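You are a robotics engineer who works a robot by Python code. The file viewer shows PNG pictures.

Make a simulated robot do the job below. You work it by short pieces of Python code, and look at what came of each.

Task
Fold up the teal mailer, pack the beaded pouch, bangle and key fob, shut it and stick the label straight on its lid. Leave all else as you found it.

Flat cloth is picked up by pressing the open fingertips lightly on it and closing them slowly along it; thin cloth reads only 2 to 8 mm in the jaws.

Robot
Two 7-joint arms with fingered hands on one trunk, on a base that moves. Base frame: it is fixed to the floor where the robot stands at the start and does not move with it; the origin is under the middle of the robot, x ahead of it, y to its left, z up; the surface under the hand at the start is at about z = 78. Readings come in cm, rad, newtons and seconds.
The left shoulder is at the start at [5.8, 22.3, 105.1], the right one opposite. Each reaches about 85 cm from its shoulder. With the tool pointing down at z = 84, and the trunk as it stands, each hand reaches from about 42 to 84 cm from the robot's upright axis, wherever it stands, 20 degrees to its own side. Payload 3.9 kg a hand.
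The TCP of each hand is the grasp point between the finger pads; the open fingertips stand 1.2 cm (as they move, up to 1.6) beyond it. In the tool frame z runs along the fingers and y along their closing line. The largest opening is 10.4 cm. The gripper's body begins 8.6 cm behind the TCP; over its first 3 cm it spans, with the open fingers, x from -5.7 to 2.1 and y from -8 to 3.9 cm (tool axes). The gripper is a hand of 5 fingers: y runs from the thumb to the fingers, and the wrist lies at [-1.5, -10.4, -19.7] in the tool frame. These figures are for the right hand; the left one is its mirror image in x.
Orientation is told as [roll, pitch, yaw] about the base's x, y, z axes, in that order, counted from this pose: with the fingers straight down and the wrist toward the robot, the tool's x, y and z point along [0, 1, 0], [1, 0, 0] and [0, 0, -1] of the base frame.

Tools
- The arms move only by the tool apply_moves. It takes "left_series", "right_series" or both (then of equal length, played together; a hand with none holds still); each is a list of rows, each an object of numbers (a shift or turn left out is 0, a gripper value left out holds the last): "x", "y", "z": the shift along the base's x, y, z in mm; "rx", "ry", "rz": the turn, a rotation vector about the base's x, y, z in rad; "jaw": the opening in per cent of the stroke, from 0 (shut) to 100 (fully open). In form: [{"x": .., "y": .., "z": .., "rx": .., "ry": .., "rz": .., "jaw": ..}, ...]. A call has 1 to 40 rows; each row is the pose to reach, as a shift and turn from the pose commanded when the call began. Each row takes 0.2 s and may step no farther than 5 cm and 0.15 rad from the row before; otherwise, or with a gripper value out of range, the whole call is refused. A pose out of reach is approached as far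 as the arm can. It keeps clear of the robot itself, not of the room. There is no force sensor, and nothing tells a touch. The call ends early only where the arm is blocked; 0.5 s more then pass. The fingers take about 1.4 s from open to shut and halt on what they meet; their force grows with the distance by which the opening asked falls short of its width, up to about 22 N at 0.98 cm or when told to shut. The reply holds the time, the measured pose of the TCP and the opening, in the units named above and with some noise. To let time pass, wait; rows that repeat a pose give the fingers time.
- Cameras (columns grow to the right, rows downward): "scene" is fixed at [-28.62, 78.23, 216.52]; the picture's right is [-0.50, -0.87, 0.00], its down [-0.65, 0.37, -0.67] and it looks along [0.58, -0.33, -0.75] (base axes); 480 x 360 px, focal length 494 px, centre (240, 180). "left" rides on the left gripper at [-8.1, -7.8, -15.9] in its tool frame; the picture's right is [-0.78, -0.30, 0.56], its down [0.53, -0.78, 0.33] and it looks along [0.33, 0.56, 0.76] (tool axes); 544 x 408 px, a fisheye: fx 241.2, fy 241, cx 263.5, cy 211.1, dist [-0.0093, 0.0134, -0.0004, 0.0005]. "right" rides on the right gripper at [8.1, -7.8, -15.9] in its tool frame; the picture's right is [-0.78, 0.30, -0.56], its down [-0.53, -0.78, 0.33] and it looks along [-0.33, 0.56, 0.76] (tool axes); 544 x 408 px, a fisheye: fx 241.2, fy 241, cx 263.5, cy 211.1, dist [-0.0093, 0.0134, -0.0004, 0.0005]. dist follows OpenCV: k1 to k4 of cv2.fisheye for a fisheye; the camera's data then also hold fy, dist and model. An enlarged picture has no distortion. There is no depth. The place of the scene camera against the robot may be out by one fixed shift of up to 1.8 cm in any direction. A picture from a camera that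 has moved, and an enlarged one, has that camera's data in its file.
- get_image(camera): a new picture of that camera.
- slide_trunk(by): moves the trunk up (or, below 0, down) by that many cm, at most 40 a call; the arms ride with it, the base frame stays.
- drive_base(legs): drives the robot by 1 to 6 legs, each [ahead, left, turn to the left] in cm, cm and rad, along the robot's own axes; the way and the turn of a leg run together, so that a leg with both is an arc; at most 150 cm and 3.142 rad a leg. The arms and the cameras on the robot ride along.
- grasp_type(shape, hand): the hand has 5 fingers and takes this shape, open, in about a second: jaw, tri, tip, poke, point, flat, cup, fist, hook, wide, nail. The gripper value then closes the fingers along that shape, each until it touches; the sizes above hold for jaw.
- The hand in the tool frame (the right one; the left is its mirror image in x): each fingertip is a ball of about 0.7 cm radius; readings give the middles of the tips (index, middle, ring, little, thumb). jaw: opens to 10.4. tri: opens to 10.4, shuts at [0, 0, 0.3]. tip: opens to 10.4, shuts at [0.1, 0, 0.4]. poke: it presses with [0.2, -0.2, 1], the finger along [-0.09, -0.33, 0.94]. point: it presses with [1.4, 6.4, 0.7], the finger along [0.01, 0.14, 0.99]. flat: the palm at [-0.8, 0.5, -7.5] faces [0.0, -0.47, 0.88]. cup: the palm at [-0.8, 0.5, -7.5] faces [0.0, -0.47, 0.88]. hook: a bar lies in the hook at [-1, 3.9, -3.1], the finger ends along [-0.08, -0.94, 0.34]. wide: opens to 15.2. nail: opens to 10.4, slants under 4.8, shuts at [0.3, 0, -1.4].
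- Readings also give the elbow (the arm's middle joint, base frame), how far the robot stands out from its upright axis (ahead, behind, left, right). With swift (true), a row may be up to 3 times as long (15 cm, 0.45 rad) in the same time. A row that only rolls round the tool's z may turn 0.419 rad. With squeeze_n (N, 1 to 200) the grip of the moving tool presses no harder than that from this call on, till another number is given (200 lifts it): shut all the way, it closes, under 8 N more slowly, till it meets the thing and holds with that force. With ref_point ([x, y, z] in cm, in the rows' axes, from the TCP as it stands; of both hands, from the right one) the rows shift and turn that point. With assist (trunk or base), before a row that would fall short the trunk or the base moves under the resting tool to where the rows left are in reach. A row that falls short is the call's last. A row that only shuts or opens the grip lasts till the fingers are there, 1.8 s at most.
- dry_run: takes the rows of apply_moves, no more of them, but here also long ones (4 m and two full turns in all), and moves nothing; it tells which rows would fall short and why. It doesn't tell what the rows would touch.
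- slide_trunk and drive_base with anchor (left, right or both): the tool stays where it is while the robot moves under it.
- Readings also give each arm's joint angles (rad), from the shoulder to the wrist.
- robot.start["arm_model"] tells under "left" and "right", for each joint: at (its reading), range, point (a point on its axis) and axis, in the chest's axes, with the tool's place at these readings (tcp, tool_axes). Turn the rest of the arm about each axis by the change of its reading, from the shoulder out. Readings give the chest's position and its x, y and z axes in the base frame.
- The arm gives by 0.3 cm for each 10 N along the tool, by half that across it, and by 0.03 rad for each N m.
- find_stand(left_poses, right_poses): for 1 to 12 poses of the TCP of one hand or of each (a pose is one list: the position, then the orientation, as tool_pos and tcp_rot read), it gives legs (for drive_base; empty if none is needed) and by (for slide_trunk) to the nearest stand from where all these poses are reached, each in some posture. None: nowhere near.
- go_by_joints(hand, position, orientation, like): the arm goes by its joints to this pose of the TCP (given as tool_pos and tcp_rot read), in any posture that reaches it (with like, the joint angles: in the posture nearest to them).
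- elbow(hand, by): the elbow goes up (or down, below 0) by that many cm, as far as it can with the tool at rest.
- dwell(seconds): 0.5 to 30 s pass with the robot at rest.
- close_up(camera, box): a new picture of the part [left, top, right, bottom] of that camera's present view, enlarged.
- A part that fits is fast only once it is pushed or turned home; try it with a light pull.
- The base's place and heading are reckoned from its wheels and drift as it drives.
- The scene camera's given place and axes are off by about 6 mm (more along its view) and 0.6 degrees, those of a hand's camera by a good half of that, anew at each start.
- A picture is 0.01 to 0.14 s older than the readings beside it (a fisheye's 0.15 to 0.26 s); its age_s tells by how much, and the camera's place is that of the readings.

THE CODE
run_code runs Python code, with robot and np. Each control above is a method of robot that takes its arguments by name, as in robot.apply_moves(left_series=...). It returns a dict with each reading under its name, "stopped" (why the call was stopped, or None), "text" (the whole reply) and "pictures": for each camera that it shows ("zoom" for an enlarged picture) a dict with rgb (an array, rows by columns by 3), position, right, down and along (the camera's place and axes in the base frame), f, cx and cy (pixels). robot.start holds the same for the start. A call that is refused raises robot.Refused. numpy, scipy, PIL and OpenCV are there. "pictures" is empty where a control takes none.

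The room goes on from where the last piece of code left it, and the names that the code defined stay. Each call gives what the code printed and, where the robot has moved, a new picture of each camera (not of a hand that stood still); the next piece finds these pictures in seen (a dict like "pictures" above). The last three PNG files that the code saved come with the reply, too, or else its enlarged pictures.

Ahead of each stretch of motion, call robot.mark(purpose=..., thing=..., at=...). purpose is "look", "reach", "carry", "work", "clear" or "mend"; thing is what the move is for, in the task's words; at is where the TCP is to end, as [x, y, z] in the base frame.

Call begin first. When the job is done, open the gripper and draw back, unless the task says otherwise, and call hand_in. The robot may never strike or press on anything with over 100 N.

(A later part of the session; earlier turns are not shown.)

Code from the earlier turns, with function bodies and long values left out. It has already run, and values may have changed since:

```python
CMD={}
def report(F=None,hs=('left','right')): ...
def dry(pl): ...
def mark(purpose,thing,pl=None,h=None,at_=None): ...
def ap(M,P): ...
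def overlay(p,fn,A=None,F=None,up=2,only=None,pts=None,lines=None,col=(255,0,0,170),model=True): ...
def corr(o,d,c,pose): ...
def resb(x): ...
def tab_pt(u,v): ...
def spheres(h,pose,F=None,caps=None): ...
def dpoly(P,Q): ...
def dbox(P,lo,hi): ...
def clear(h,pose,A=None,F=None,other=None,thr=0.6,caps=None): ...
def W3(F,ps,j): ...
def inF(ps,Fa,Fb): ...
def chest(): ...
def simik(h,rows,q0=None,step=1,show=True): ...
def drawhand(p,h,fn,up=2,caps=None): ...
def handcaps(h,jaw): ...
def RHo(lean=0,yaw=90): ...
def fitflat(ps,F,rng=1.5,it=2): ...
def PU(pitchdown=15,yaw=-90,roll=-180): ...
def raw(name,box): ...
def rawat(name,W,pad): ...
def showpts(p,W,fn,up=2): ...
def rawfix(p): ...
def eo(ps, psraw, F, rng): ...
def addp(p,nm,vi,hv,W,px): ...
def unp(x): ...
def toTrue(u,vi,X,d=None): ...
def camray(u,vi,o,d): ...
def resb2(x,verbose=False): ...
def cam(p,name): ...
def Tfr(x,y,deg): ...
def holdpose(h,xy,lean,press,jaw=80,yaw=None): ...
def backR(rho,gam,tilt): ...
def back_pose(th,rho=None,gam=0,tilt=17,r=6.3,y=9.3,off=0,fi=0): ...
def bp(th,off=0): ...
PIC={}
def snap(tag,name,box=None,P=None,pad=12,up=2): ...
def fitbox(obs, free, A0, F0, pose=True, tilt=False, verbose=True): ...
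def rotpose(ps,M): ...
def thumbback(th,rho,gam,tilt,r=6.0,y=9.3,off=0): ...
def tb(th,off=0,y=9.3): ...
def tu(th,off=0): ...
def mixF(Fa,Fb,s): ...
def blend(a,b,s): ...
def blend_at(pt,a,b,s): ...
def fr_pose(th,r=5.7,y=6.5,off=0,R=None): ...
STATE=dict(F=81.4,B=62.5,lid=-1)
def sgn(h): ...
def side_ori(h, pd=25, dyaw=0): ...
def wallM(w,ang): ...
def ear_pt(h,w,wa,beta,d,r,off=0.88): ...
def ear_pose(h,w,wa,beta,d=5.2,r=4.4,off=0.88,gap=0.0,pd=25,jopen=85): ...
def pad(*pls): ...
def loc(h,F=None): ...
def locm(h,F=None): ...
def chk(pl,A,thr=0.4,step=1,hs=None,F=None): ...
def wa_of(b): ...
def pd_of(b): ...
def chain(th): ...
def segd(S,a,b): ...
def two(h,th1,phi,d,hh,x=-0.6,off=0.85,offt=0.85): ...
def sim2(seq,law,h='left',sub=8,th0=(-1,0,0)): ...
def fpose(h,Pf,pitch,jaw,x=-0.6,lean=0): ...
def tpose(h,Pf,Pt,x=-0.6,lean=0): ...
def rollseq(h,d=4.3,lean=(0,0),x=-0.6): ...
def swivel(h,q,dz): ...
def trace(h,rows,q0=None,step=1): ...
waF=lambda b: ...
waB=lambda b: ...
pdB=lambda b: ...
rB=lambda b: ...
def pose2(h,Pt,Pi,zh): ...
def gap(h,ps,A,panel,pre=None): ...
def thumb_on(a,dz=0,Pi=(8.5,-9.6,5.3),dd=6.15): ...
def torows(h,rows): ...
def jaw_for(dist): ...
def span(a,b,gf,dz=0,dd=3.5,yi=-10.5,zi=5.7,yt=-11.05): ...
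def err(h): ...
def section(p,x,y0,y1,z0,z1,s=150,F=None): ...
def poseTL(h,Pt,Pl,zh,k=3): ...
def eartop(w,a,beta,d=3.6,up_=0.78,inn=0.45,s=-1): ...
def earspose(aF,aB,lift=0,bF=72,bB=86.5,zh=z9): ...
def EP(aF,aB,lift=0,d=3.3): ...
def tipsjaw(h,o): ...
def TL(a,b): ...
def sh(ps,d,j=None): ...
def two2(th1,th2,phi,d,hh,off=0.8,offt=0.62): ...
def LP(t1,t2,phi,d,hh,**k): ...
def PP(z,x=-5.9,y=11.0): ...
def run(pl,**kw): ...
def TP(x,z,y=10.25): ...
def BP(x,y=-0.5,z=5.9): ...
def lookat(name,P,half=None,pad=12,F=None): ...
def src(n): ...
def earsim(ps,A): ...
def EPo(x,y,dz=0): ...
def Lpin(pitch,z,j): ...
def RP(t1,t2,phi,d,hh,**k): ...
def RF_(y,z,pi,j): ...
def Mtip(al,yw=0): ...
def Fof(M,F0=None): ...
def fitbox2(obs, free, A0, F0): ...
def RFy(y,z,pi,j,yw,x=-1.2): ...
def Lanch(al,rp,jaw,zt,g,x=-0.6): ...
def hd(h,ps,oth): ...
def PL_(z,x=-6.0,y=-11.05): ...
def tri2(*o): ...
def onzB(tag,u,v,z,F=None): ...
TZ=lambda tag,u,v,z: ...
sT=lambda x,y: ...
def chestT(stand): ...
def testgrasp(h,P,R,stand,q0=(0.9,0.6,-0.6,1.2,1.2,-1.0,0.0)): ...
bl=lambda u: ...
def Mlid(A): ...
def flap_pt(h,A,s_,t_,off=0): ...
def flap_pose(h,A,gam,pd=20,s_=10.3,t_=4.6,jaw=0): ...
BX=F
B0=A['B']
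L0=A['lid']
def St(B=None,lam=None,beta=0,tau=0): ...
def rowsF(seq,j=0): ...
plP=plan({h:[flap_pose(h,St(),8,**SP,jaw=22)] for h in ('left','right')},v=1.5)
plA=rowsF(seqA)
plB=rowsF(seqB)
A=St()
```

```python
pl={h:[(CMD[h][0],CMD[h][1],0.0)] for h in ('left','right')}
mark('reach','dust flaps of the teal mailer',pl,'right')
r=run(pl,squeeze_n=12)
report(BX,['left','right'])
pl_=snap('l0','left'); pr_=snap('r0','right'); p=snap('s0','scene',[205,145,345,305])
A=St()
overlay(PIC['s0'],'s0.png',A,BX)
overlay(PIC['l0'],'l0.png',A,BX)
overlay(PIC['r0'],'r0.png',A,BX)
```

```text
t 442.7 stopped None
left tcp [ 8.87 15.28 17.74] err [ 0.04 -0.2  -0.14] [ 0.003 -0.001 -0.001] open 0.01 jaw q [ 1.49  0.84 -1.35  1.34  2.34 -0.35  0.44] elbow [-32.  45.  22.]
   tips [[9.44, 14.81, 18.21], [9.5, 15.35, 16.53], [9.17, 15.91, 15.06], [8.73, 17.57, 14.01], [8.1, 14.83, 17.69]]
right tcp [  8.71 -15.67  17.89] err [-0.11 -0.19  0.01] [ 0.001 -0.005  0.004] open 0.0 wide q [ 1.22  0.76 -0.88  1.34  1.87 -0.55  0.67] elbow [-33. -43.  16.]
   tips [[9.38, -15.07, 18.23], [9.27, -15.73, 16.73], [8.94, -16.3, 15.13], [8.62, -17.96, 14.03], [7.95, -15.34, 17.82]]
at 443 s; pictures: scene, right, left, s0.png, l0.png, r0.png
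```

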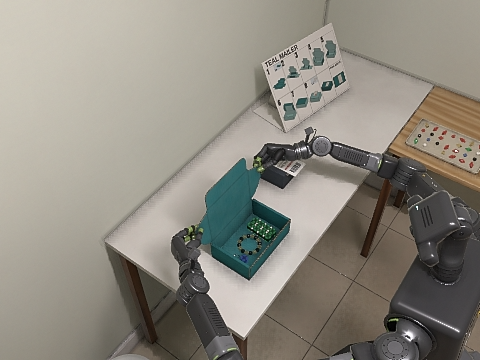

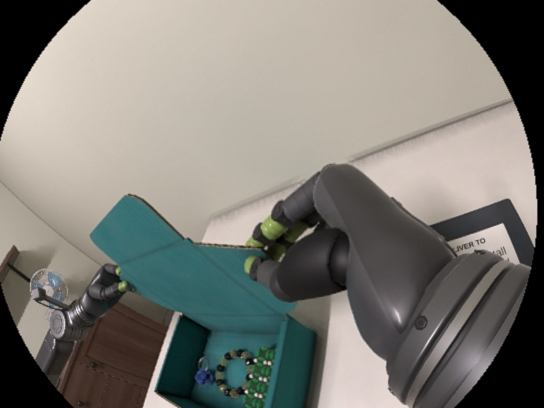

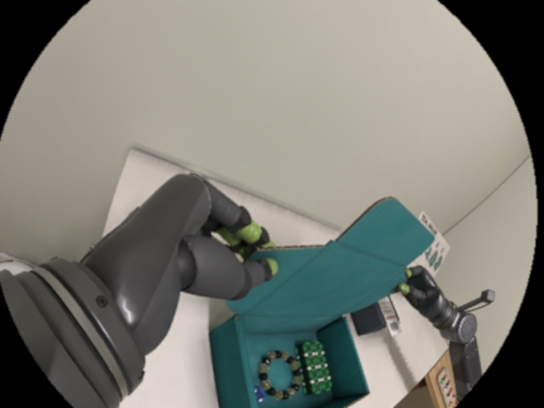

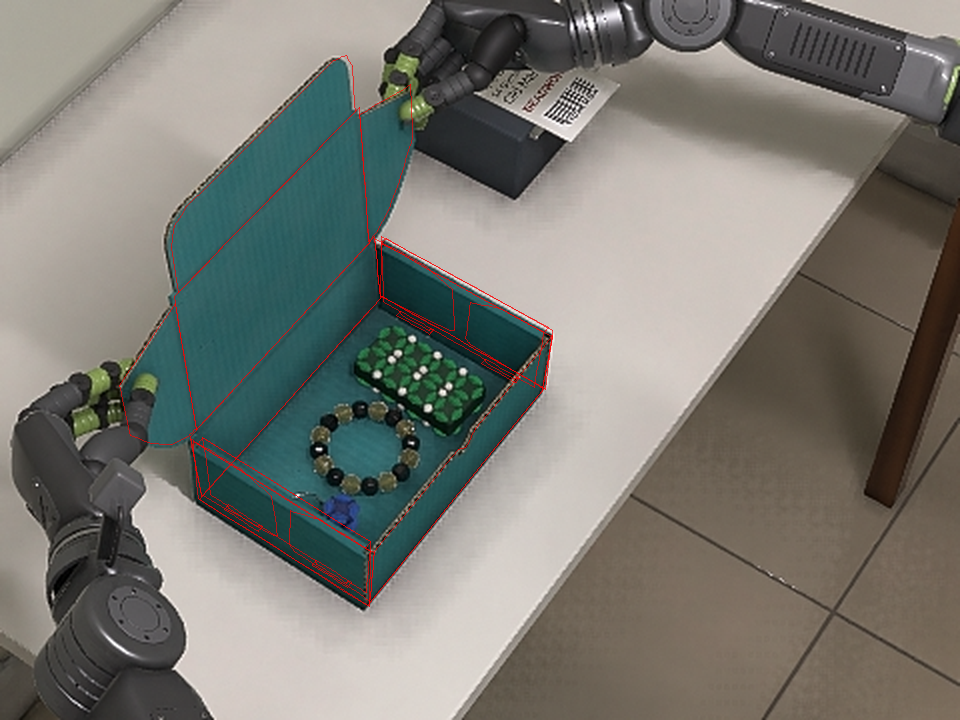

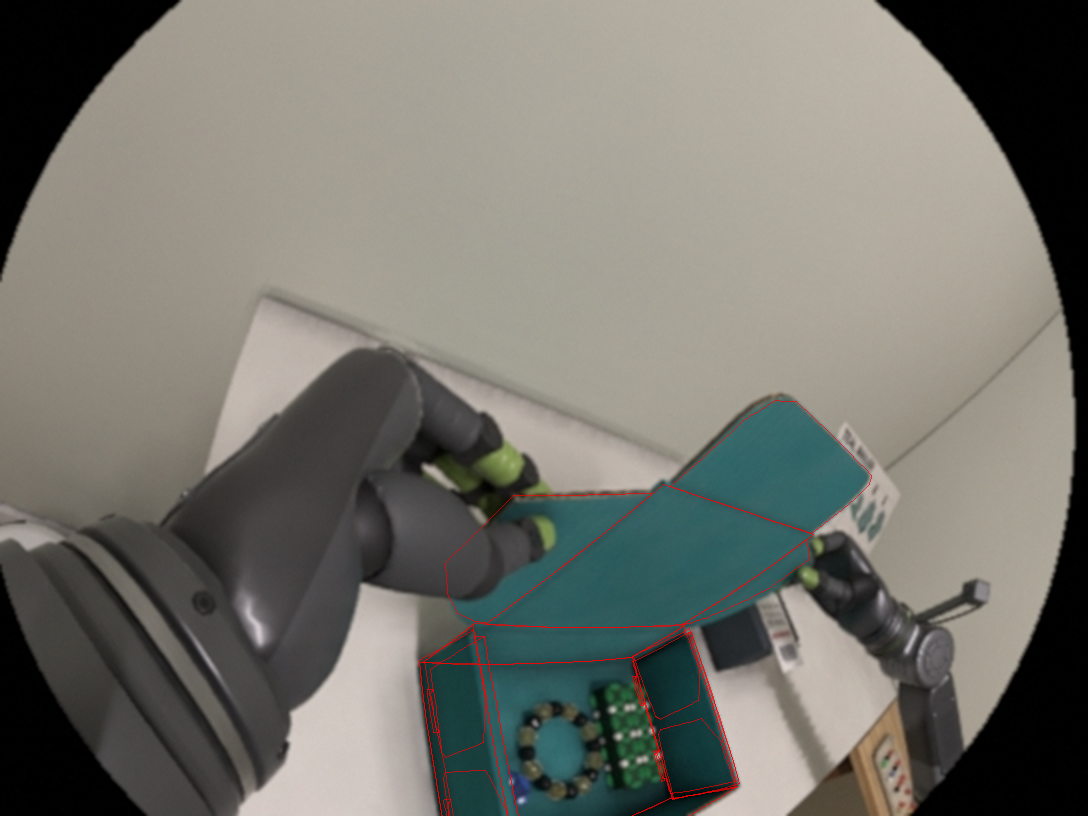

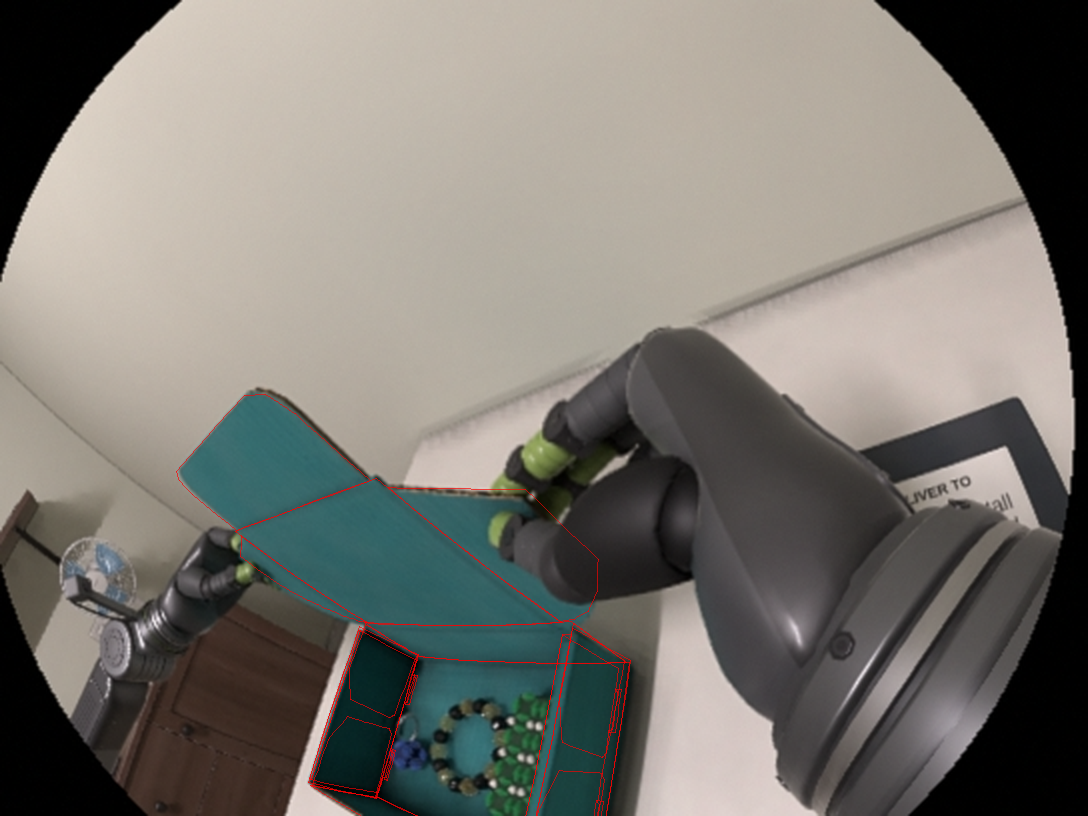

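```python
mark('work','fold in the dust flaps of the teal mailer',plA,'right')
r=run(plA,squeeze_n=12)
report(BX,['left','right'])
pl_=snap('l0','left'); pr_=snap('r0','right'); p=snap('s0','scene',[205,145,345,305])
A=St(beta=93)
overlay(PIC['s0'],'s0.png',A,BX)
overlay(PIC['l0'],'l0.png',A,BX)
overlay(PIC['r0'],'r0.png',A,BX)
```

```text
t 447.1 stopped None
left tcp [ 4.   10.86 18.38] err [0.   0.38 0.18] [-0.001 -0.002  0.012] open 0.01 jaw q [ 0.83  0.24 -0.58  1.96 -0.34 -1.35  2.13] elbow [-34.  29.   3.]
   tips [[4.93, 11.19, 18.87], [4.32, 11.4, 17.17], [3.39, 11.43, 15.78], [2.1, 12.12, 14.64], [3.91, 10.12, 18.43]]
right tcp [  3.93 -11.02  18.5 ] err [-0.07 -0.54  0.3 ] [-0.    -0.014 -0.012] open 0.0 wide q [ 0.96  0.4  -0.78  1.96 -0.26 -1.4   2.36] elbow [-32. -34.   7.]
   tips [[4.79, -11.25, 19.06], [4.24, -11.5, 17.34], [3.41, -11.49, 15.88], [2.09, -12.31, 14.62], [3.72, -10.14, 18.5]]
at 447 s; pictures: scene, right, left, s0.png, l0.png, r0.png
```

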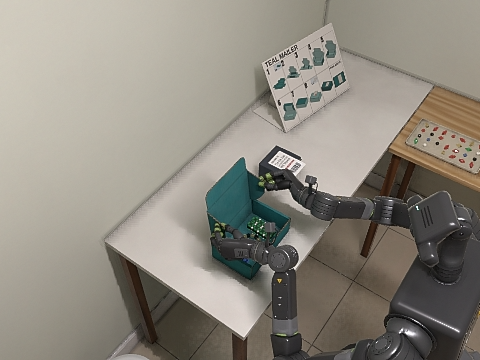

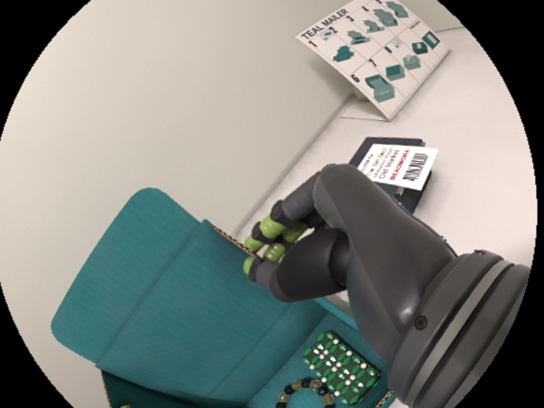

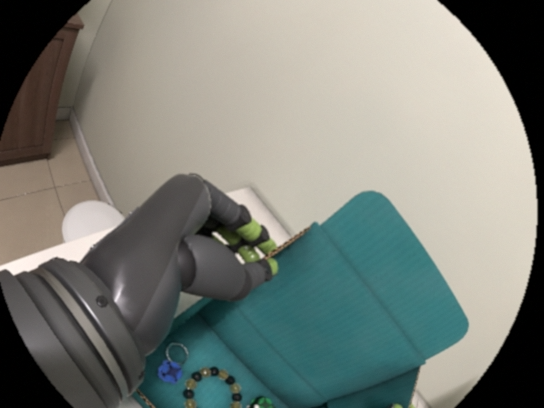

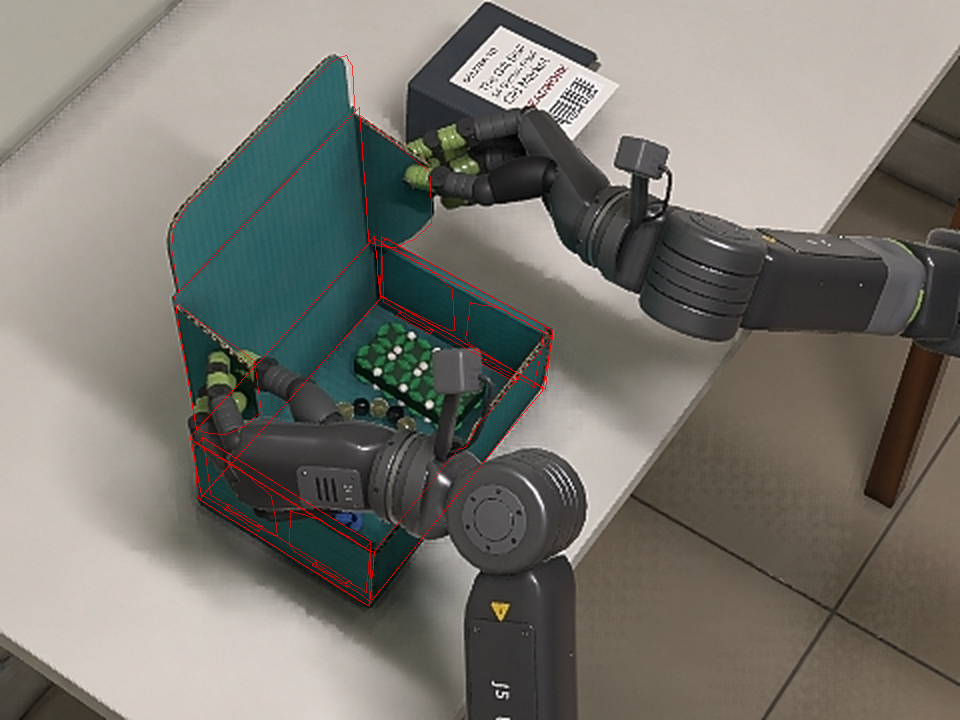

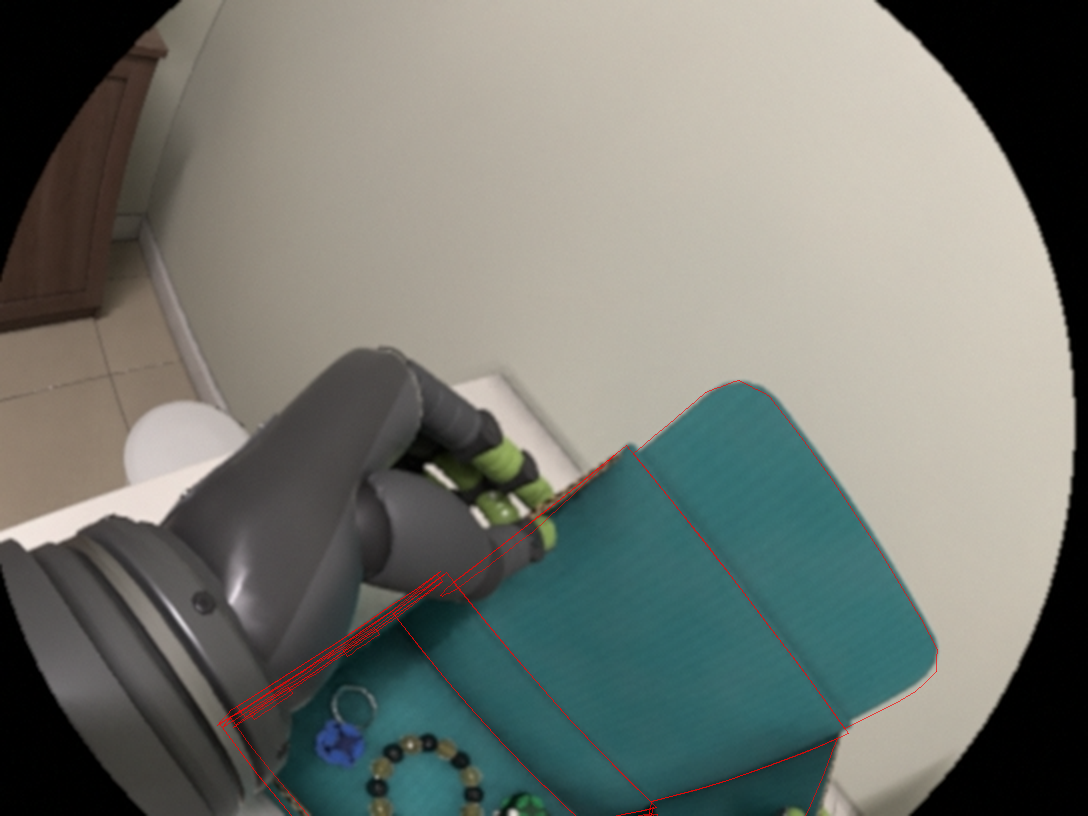

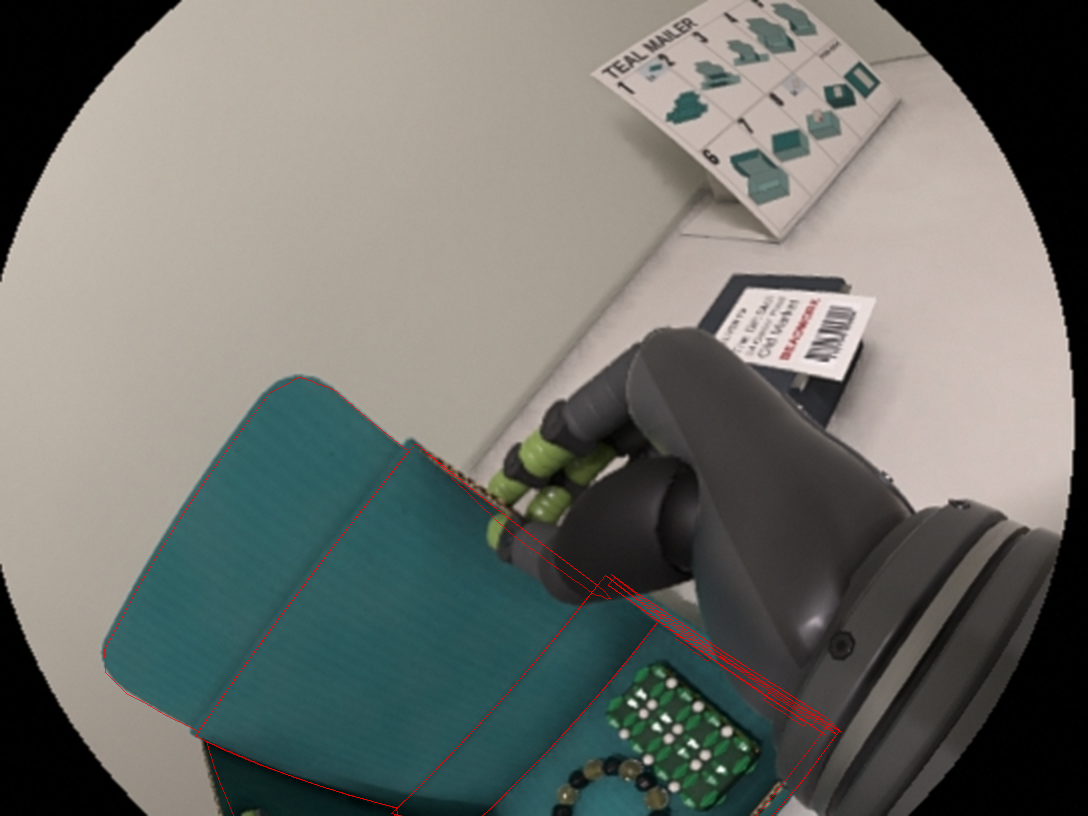

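```python
A=St(beta=90)
p=snap('s1','scene',[245,160,290,205]); overlay(p,'s1.png',A,BX)
p=snap('s2','scene',[200,200,250,250]); overlay(p,'s2.png',A,BX)
p=snap('r1','right',[170,200,330,320]); overlay(p,'r1.png',A,BX)
```

```text
at 447 s; pictures: s1.png, s2.png, r1.png
```

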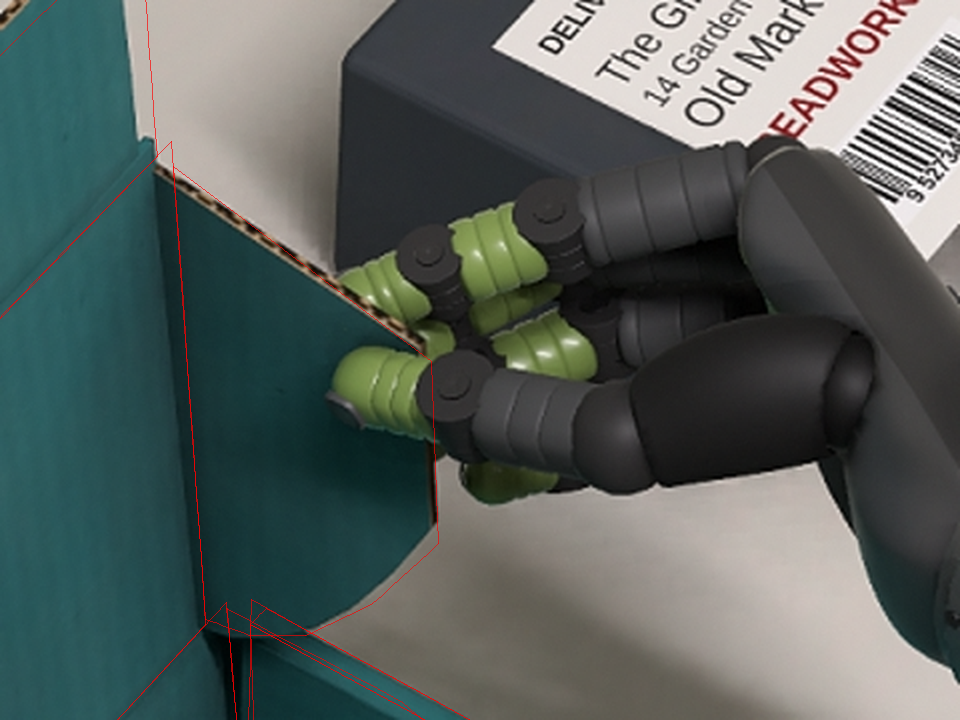

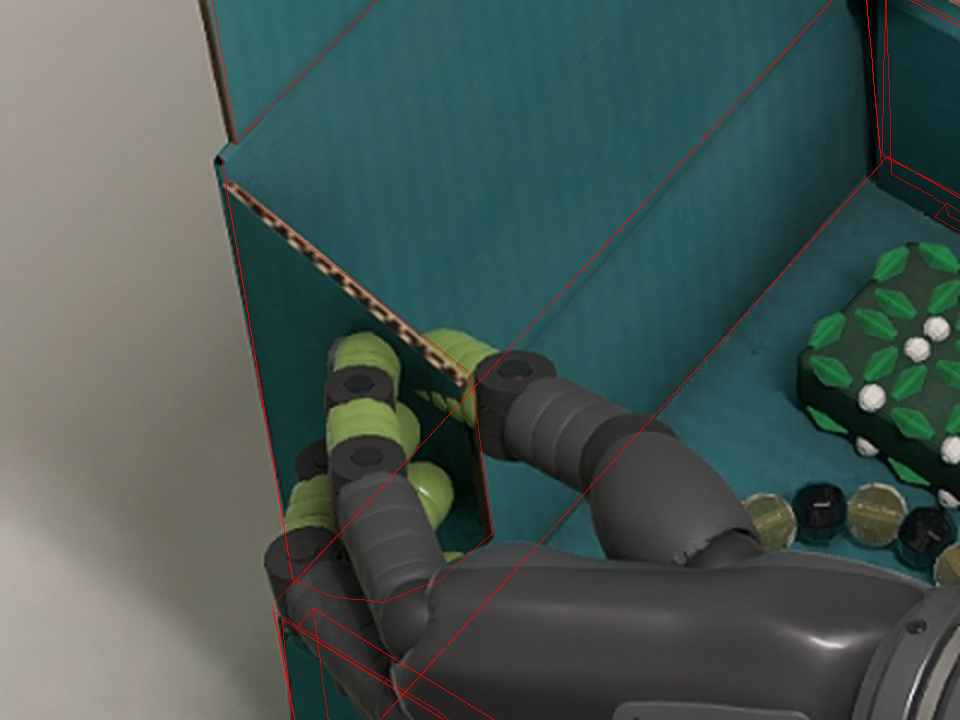

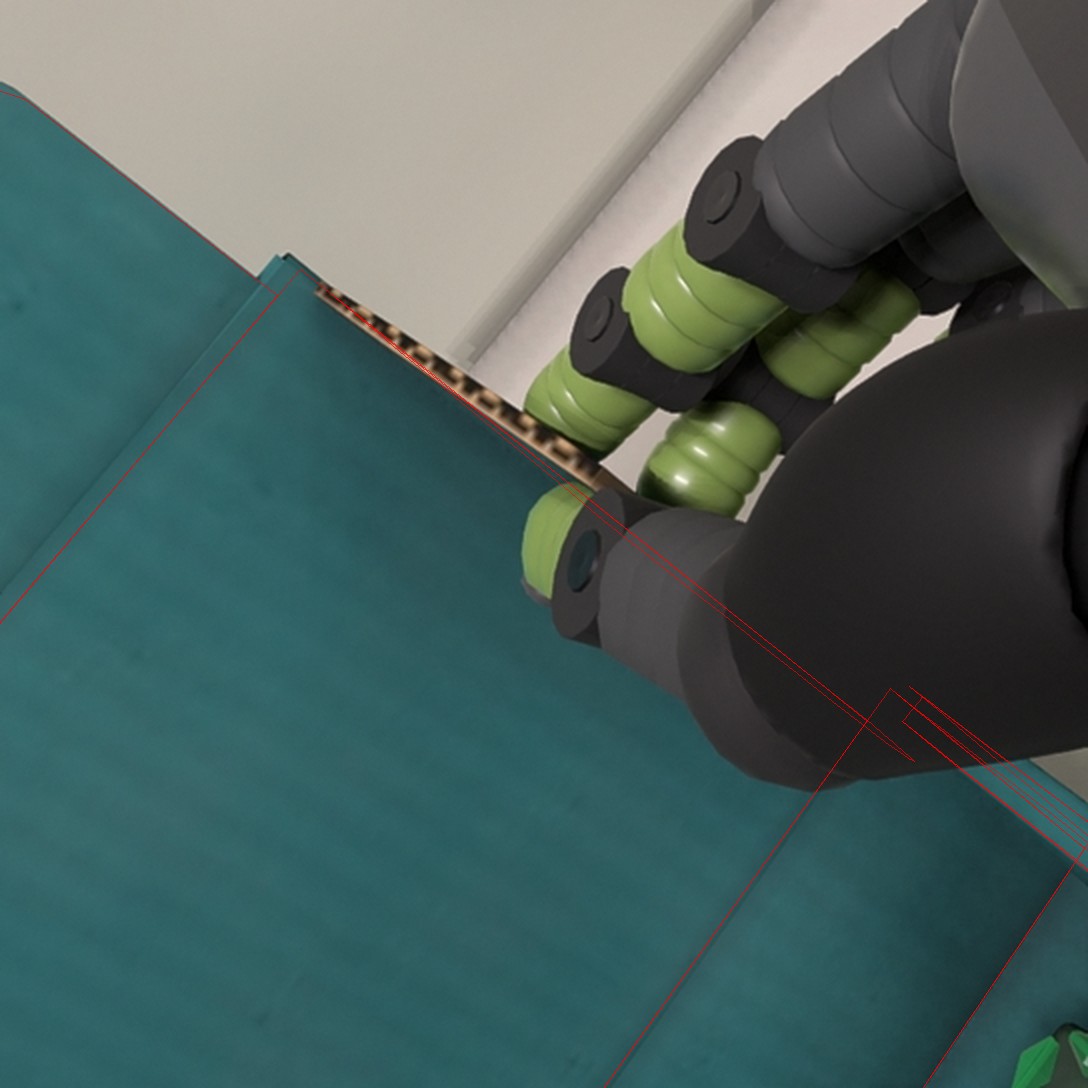

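```python
plB2={}
for h in ('left','right'):
    s=sgn(h); rows=[]
    for i,(p,R,j) in enumerate(plB[h]):
        d=min(1,(i+1)/2)*(0.3 if h=='left' else 0.42)
        rows.append((BX.w(BX.l(p)+np.array([0,-s*d,0])),R,j))
    plB2[h]=rows
print(dry(plB2))
mark('work','tilt the lid of the teal mailer with its dust flaps inside',plB2,'right')
r=run(plB2,squeeze_n=12)
report(BX,['left','right'])
pl_=snap('l0','left'); pr_=snap('r0','right'); p=snap('s0','scene',[205,145,345,305])
A=St(B=90.5,lam=44,beta=91)
overlay(PIC['s0'],'s0.png',A,BX)
overlay(PIC['l0'],'l0.png',A,BX)
overlay(PIC['r0'],'r0.png',A,BX)
```

```text
dry 12 every row is in reach
left fingertips at the last pose, as now bent (base frame): [[45.8, 37.4, 90.3], [45.1, 37.3, 88.6], [44.2, 37.1, 87.2], [42.8, 37.3, 86.0], [45.2, 36.0, 89.8]]
right fingertips at the last pose, as now bent (base frame): [[54.1, 18.5, 90.5], [53.7, 18.0, 88.8], [53.1, 17.6, 87.3], [52.3, 16.2, 86.1], [52.7, 19.0, 90.0]]
{'stopped': None, 'text': 'every row is in reach\nleft fingertips at the last pose, as now bent (base frame): [[45.8, 37.4, 90.3], [45.1, 37.3, 88.6], [44.2, 37.1, 87.2], [42.8, 37.3, 86.0], [45.2, 36.0, 89.8]]\nright fingertips at the last pose, as now bent (base frame): [[54.1, 18.5, 90.5], [53.7, 18.0, 88.8], [53.1, 17.6, 87.3], [52.3, 16.2, 86.1], [52.7, 19.0, 90.0]]', 'every row is in reach': '', 'left fingertips at the last pose, as now bent (base frame)': [[45.8, 37.4, 90.3], [45.1, 37.3, 88.6], [44.2, 37.1, 87.2], [42.8, 37.3, 86.0], [45.2, 36.0, 89.8]], 'right fingertips at the last pose, as now bent (base frame)': [[54.1, 18.5, 90.5], [53.7, 18.0, 88.8], [53.1, 17.6, 87.3], [52.3, 16.2, 86.1], [52.7, 19.0, 90.0]], 'pictures': {}}
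t 449.9 stopped None
left tcp [-3.72 10.6  12.45] err [-0.21  0.4   0.68] [-0.001 -0.023  0.02 ] open 0.02 jaw q [ 0.57  0.36 -0.65  2.18 -0.45 -1.28  2.24] elbow [-41.  33.  -0.]
   tips [[-2.65, 10.96, 12.98], [-3.05, 11.16, 11.27], [-4.15, 11.23, 9.81], [-5.46, 11.98, 8.67], [-3.97, 9.86, 12.31]]
right tcp [ -3.73 -10.42  12.46] err [-0.22 -0.34  0.69] [ 0.001 -0.026 -0.018] open 0.0 wide q [ 0.73  0.52 -0.86  2.18 -0.4  -1.37  2.47] elbow [-38. -37.   3.]
   tips [[-2.74, -10.68, 12.93], [-3.4, -10.95, 11.5], [-4.19, -10.92, 9.83], [-5.44, -11.83, 8.56], [-4.14, -9.24, 12.24]]
at 450 s; pictures: scene, right, left, s0.png, l0.png, r0.png
```

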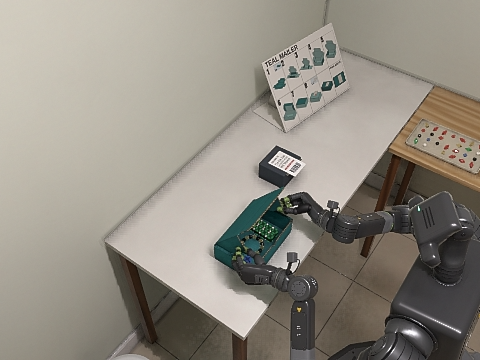

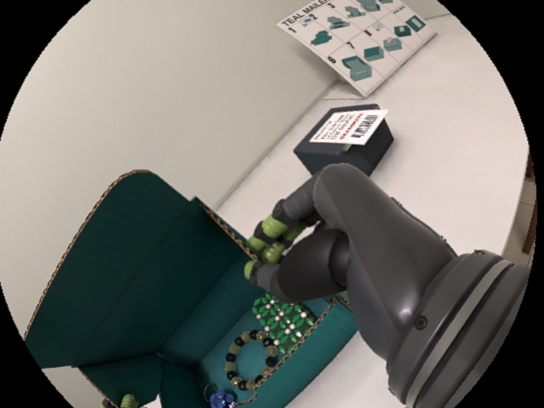

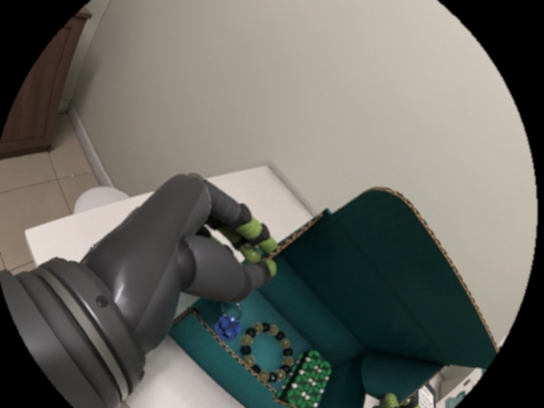

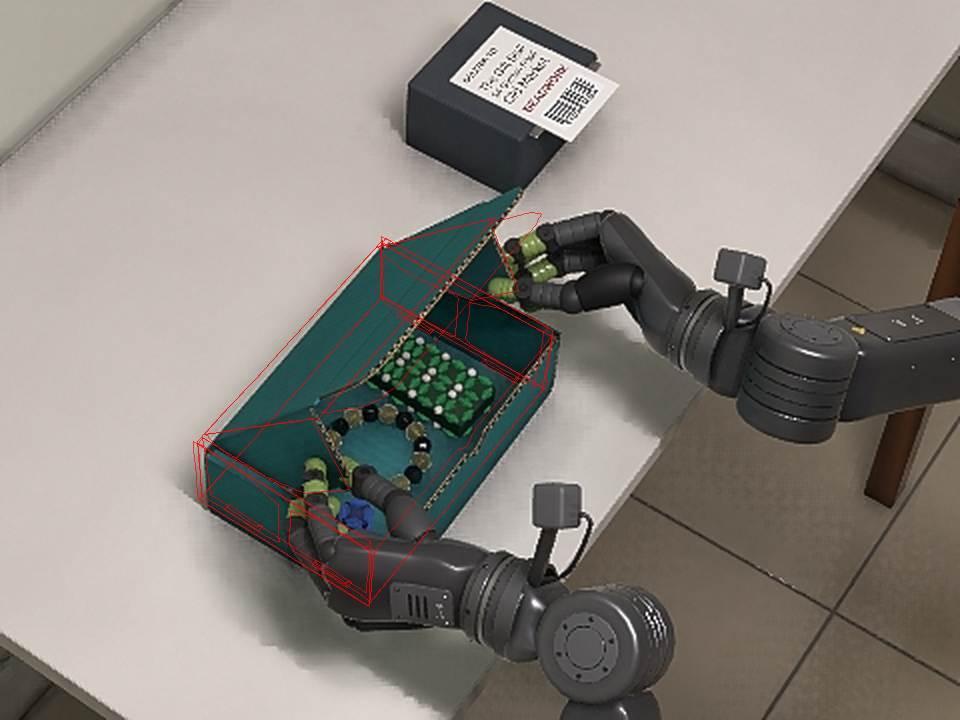

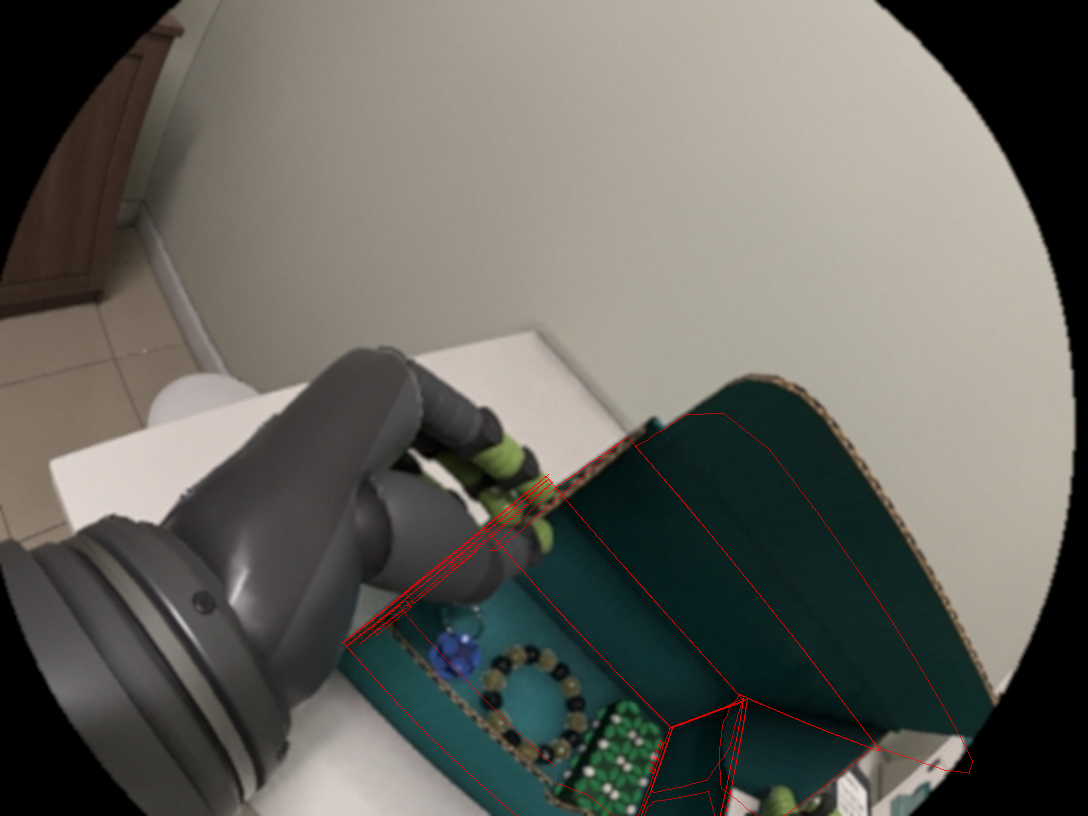

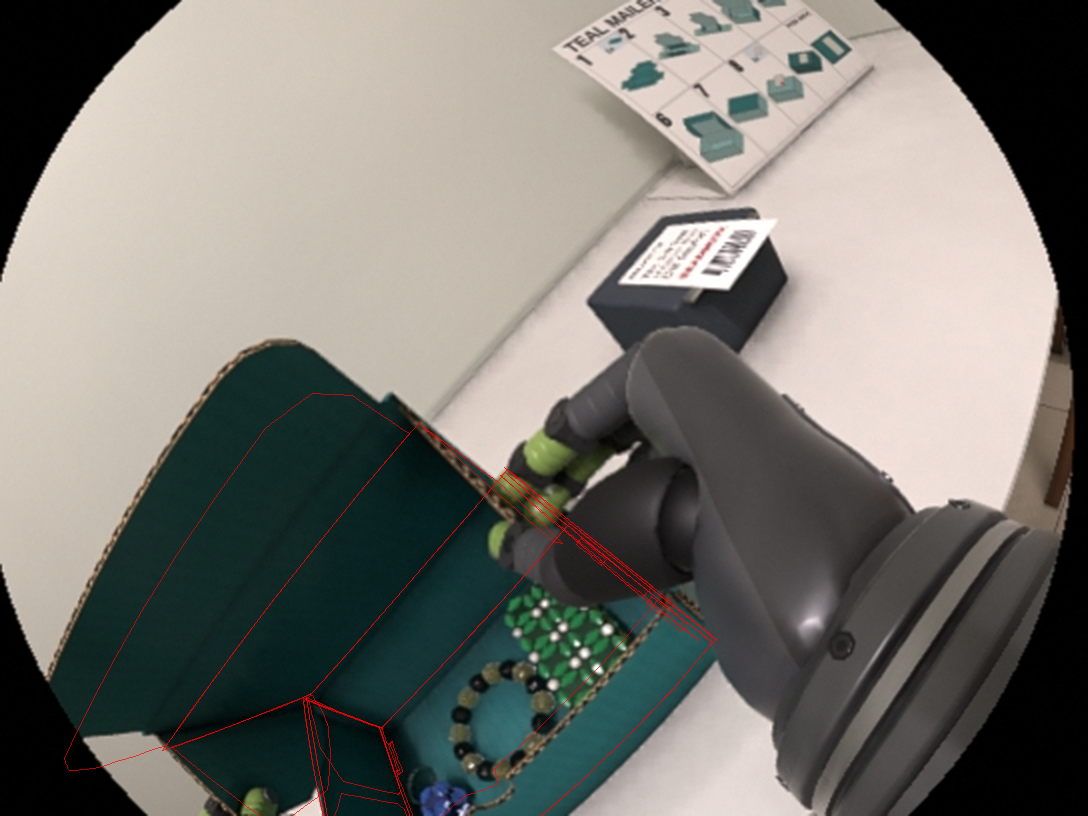

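```python
p=snap('s1','scene',[210,230,270,280])
p=snap('r1','right',[60,300,220,408])
p=snap('l1','left',[310,300,470,408])
```

```text
at 450 s; pictures: s1.png, r1.png, l1.png
```

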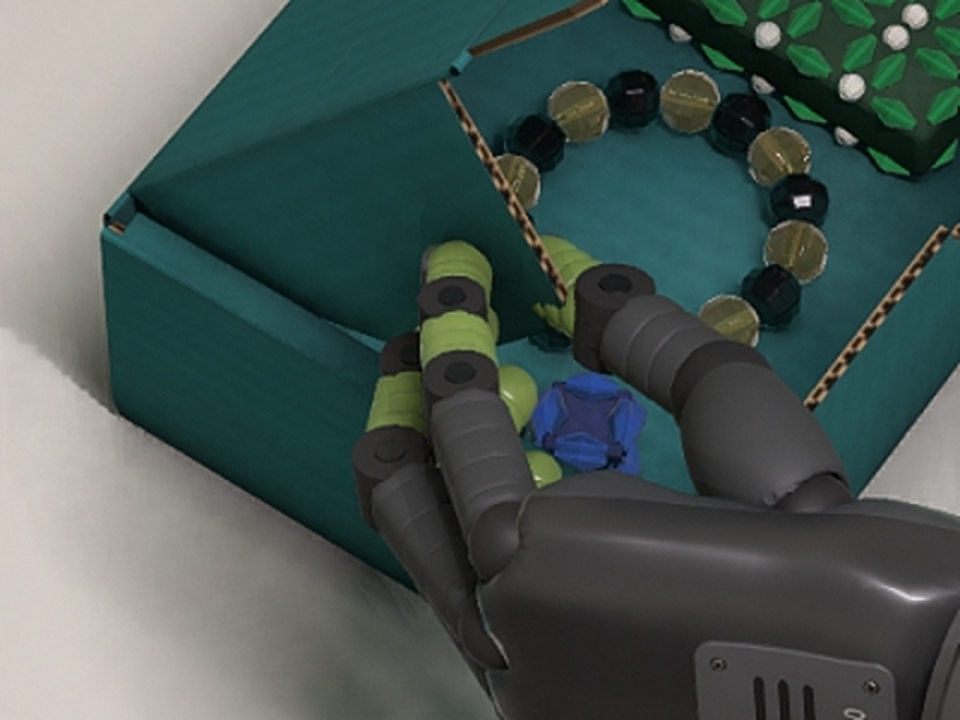

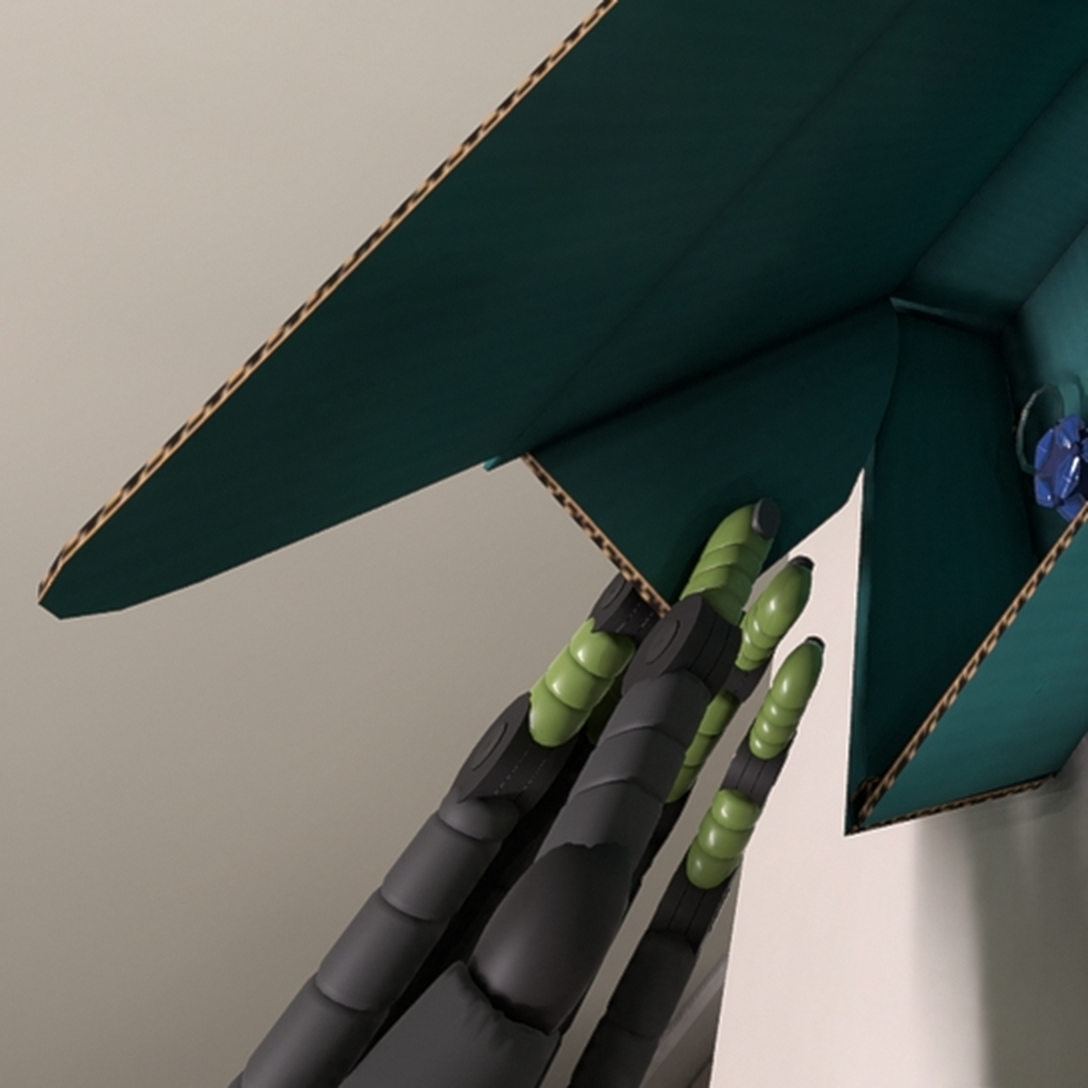

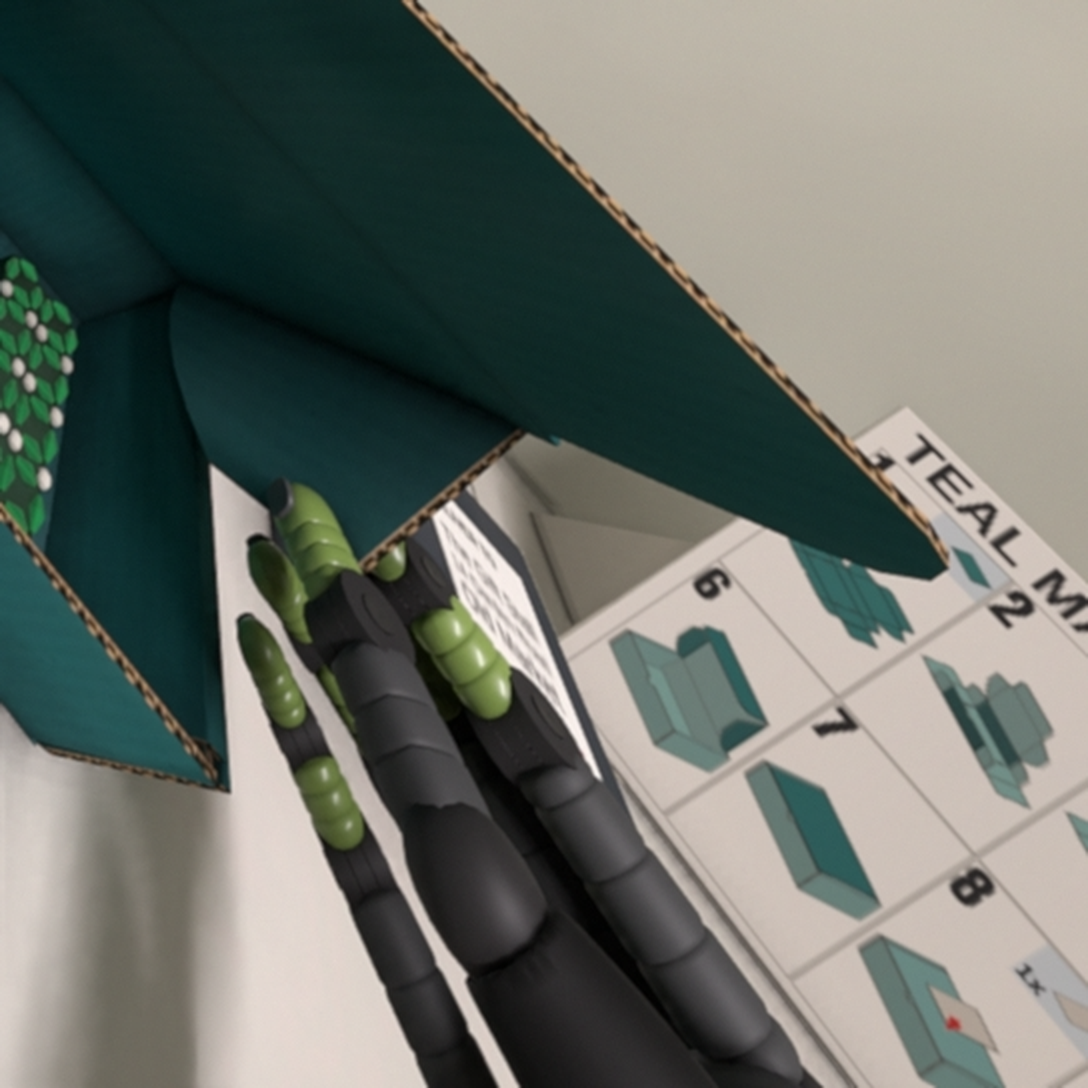

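```python
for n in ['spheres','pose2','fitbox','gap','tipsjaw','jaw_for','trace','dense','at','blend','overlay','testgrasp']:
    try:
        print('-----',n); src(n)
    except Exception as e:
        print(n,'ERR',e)
p=snap('s0','scene',[205,175,305,285])
```

```text
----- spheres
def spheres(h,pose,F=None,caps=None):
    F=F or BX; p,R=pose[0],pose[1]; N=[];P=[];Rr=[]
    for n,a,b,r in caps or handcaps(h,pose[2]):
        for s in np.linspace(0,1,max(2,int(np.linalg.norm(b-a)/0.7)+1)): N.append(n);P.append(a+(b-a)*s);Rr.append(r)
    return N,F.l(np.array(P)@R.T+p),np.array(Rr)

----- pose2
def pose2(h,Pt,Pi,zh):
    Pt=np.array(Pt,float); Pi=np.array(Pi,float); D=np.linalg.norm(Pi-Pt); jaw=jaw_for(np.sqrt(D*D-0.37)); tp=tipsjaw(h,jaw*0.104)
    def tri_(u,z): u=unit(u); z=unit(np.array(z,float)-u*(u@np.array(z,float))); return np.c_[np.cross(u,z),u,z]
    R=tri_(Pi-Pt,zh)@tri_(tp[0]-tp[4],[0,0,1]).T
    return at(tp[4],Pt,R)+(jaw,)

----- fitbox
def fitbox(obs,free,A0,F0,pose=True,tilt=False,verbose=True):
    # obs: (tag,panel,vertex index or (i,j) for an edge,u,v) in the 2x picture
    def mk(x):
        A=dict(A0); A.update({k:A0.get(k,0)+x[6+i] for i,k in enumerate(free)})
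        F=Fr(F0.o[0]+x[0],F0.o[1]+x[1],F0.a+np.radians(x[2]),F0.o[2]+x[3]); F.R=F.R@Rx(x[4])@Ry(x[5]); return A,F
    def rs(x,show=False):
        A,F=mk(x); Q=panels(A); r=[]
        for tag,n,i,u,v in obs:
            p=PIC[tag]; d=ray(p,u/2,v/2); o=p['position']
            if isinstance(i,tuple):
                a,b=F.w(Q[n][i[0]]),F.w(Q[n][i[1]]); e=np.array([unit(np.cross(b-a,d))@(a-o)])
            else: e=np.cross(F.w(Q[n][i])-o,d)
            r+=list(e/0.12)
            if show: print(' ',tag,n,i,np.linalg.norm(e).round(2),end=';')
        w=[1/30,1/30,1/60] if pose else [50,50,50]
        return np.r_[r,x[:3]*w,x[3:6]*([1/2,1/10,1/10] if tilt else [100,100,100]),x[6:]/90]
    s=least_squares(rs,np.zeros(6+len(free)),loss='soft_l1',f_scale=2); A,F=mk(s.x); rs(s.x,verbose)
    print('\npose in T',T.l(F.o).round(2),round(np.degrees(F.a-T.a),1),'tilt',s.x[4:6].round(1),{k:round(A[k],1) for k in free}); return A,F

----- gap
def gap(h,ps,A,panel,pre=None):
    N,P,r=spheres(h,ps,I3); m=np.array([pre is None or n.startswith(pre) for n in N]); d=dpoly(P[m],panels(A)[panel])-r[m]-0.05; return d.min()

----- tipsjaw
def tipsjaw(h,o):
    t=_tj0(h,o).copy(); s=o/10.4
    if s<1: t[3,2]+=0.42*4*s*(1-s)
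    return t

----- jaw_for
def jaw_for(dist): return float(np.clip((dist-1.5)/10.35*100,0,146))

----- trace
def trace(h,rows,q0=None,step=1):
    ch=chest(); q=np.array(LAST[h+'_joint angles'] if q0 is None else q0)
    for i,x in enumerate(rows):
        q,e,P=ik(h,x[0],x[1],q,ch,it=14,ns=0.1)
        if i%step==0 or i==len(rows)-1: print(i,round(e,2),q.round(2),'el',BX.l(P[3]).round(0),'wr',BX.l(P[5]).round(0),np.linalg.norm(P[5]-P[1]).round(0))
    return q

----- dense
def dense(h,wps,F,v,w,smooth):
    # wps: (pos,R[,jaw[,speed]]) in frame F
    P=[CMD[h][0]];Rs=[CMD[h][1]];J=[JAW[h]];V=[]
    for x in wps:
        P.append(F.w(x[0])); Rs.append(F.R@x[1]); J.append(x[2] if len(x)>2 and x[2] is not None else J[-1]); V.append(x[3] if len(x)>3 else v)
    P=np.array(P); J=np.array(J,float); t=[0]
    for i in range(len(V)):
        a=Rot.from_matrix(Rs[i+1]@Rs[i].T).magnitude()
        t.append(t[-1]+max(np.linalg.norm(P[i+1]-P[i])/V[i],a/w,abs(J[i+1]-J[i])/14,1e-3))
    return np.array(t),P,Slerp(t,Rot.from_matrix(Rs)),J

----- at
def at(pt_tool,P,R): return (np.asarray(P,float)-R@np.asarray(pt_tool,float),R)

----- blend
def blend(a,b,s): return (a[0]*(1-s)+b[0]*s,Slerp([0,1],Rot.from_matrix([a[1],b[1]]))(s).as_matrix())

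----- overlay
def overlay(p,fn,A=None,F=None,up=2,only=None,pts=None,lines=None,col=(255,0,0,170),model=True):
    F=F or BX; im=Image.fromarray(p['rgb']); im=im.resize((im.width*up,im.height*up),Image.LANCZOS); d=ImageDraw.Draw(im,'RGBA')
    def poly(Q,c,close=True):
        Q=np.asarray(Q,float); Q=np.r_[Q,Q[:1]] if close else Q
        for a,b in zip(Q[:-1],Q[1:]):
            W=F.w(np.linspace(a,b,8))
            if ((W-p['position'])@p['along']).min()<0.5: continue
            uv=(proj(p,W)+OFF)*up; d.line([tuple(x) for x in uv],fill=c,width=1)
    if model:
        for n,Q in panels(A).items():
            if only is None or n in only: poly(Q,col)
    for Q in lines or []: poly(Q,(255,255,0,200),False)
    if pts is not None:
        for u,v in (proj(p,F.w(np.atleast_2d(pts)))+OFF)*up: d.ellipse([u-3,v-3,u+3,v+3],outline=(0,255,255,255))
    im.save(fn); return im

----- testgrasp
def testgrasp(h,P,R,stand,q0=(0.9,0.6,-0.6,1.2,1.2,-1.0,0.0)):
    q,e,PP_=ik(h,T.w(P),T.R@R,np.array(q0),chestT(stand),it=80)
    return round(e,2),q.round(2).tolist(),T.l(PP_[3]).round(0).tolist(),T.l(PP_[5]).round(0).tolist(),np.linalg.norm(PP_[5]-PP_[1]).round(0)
at 450 s; pictures: s0.png
```

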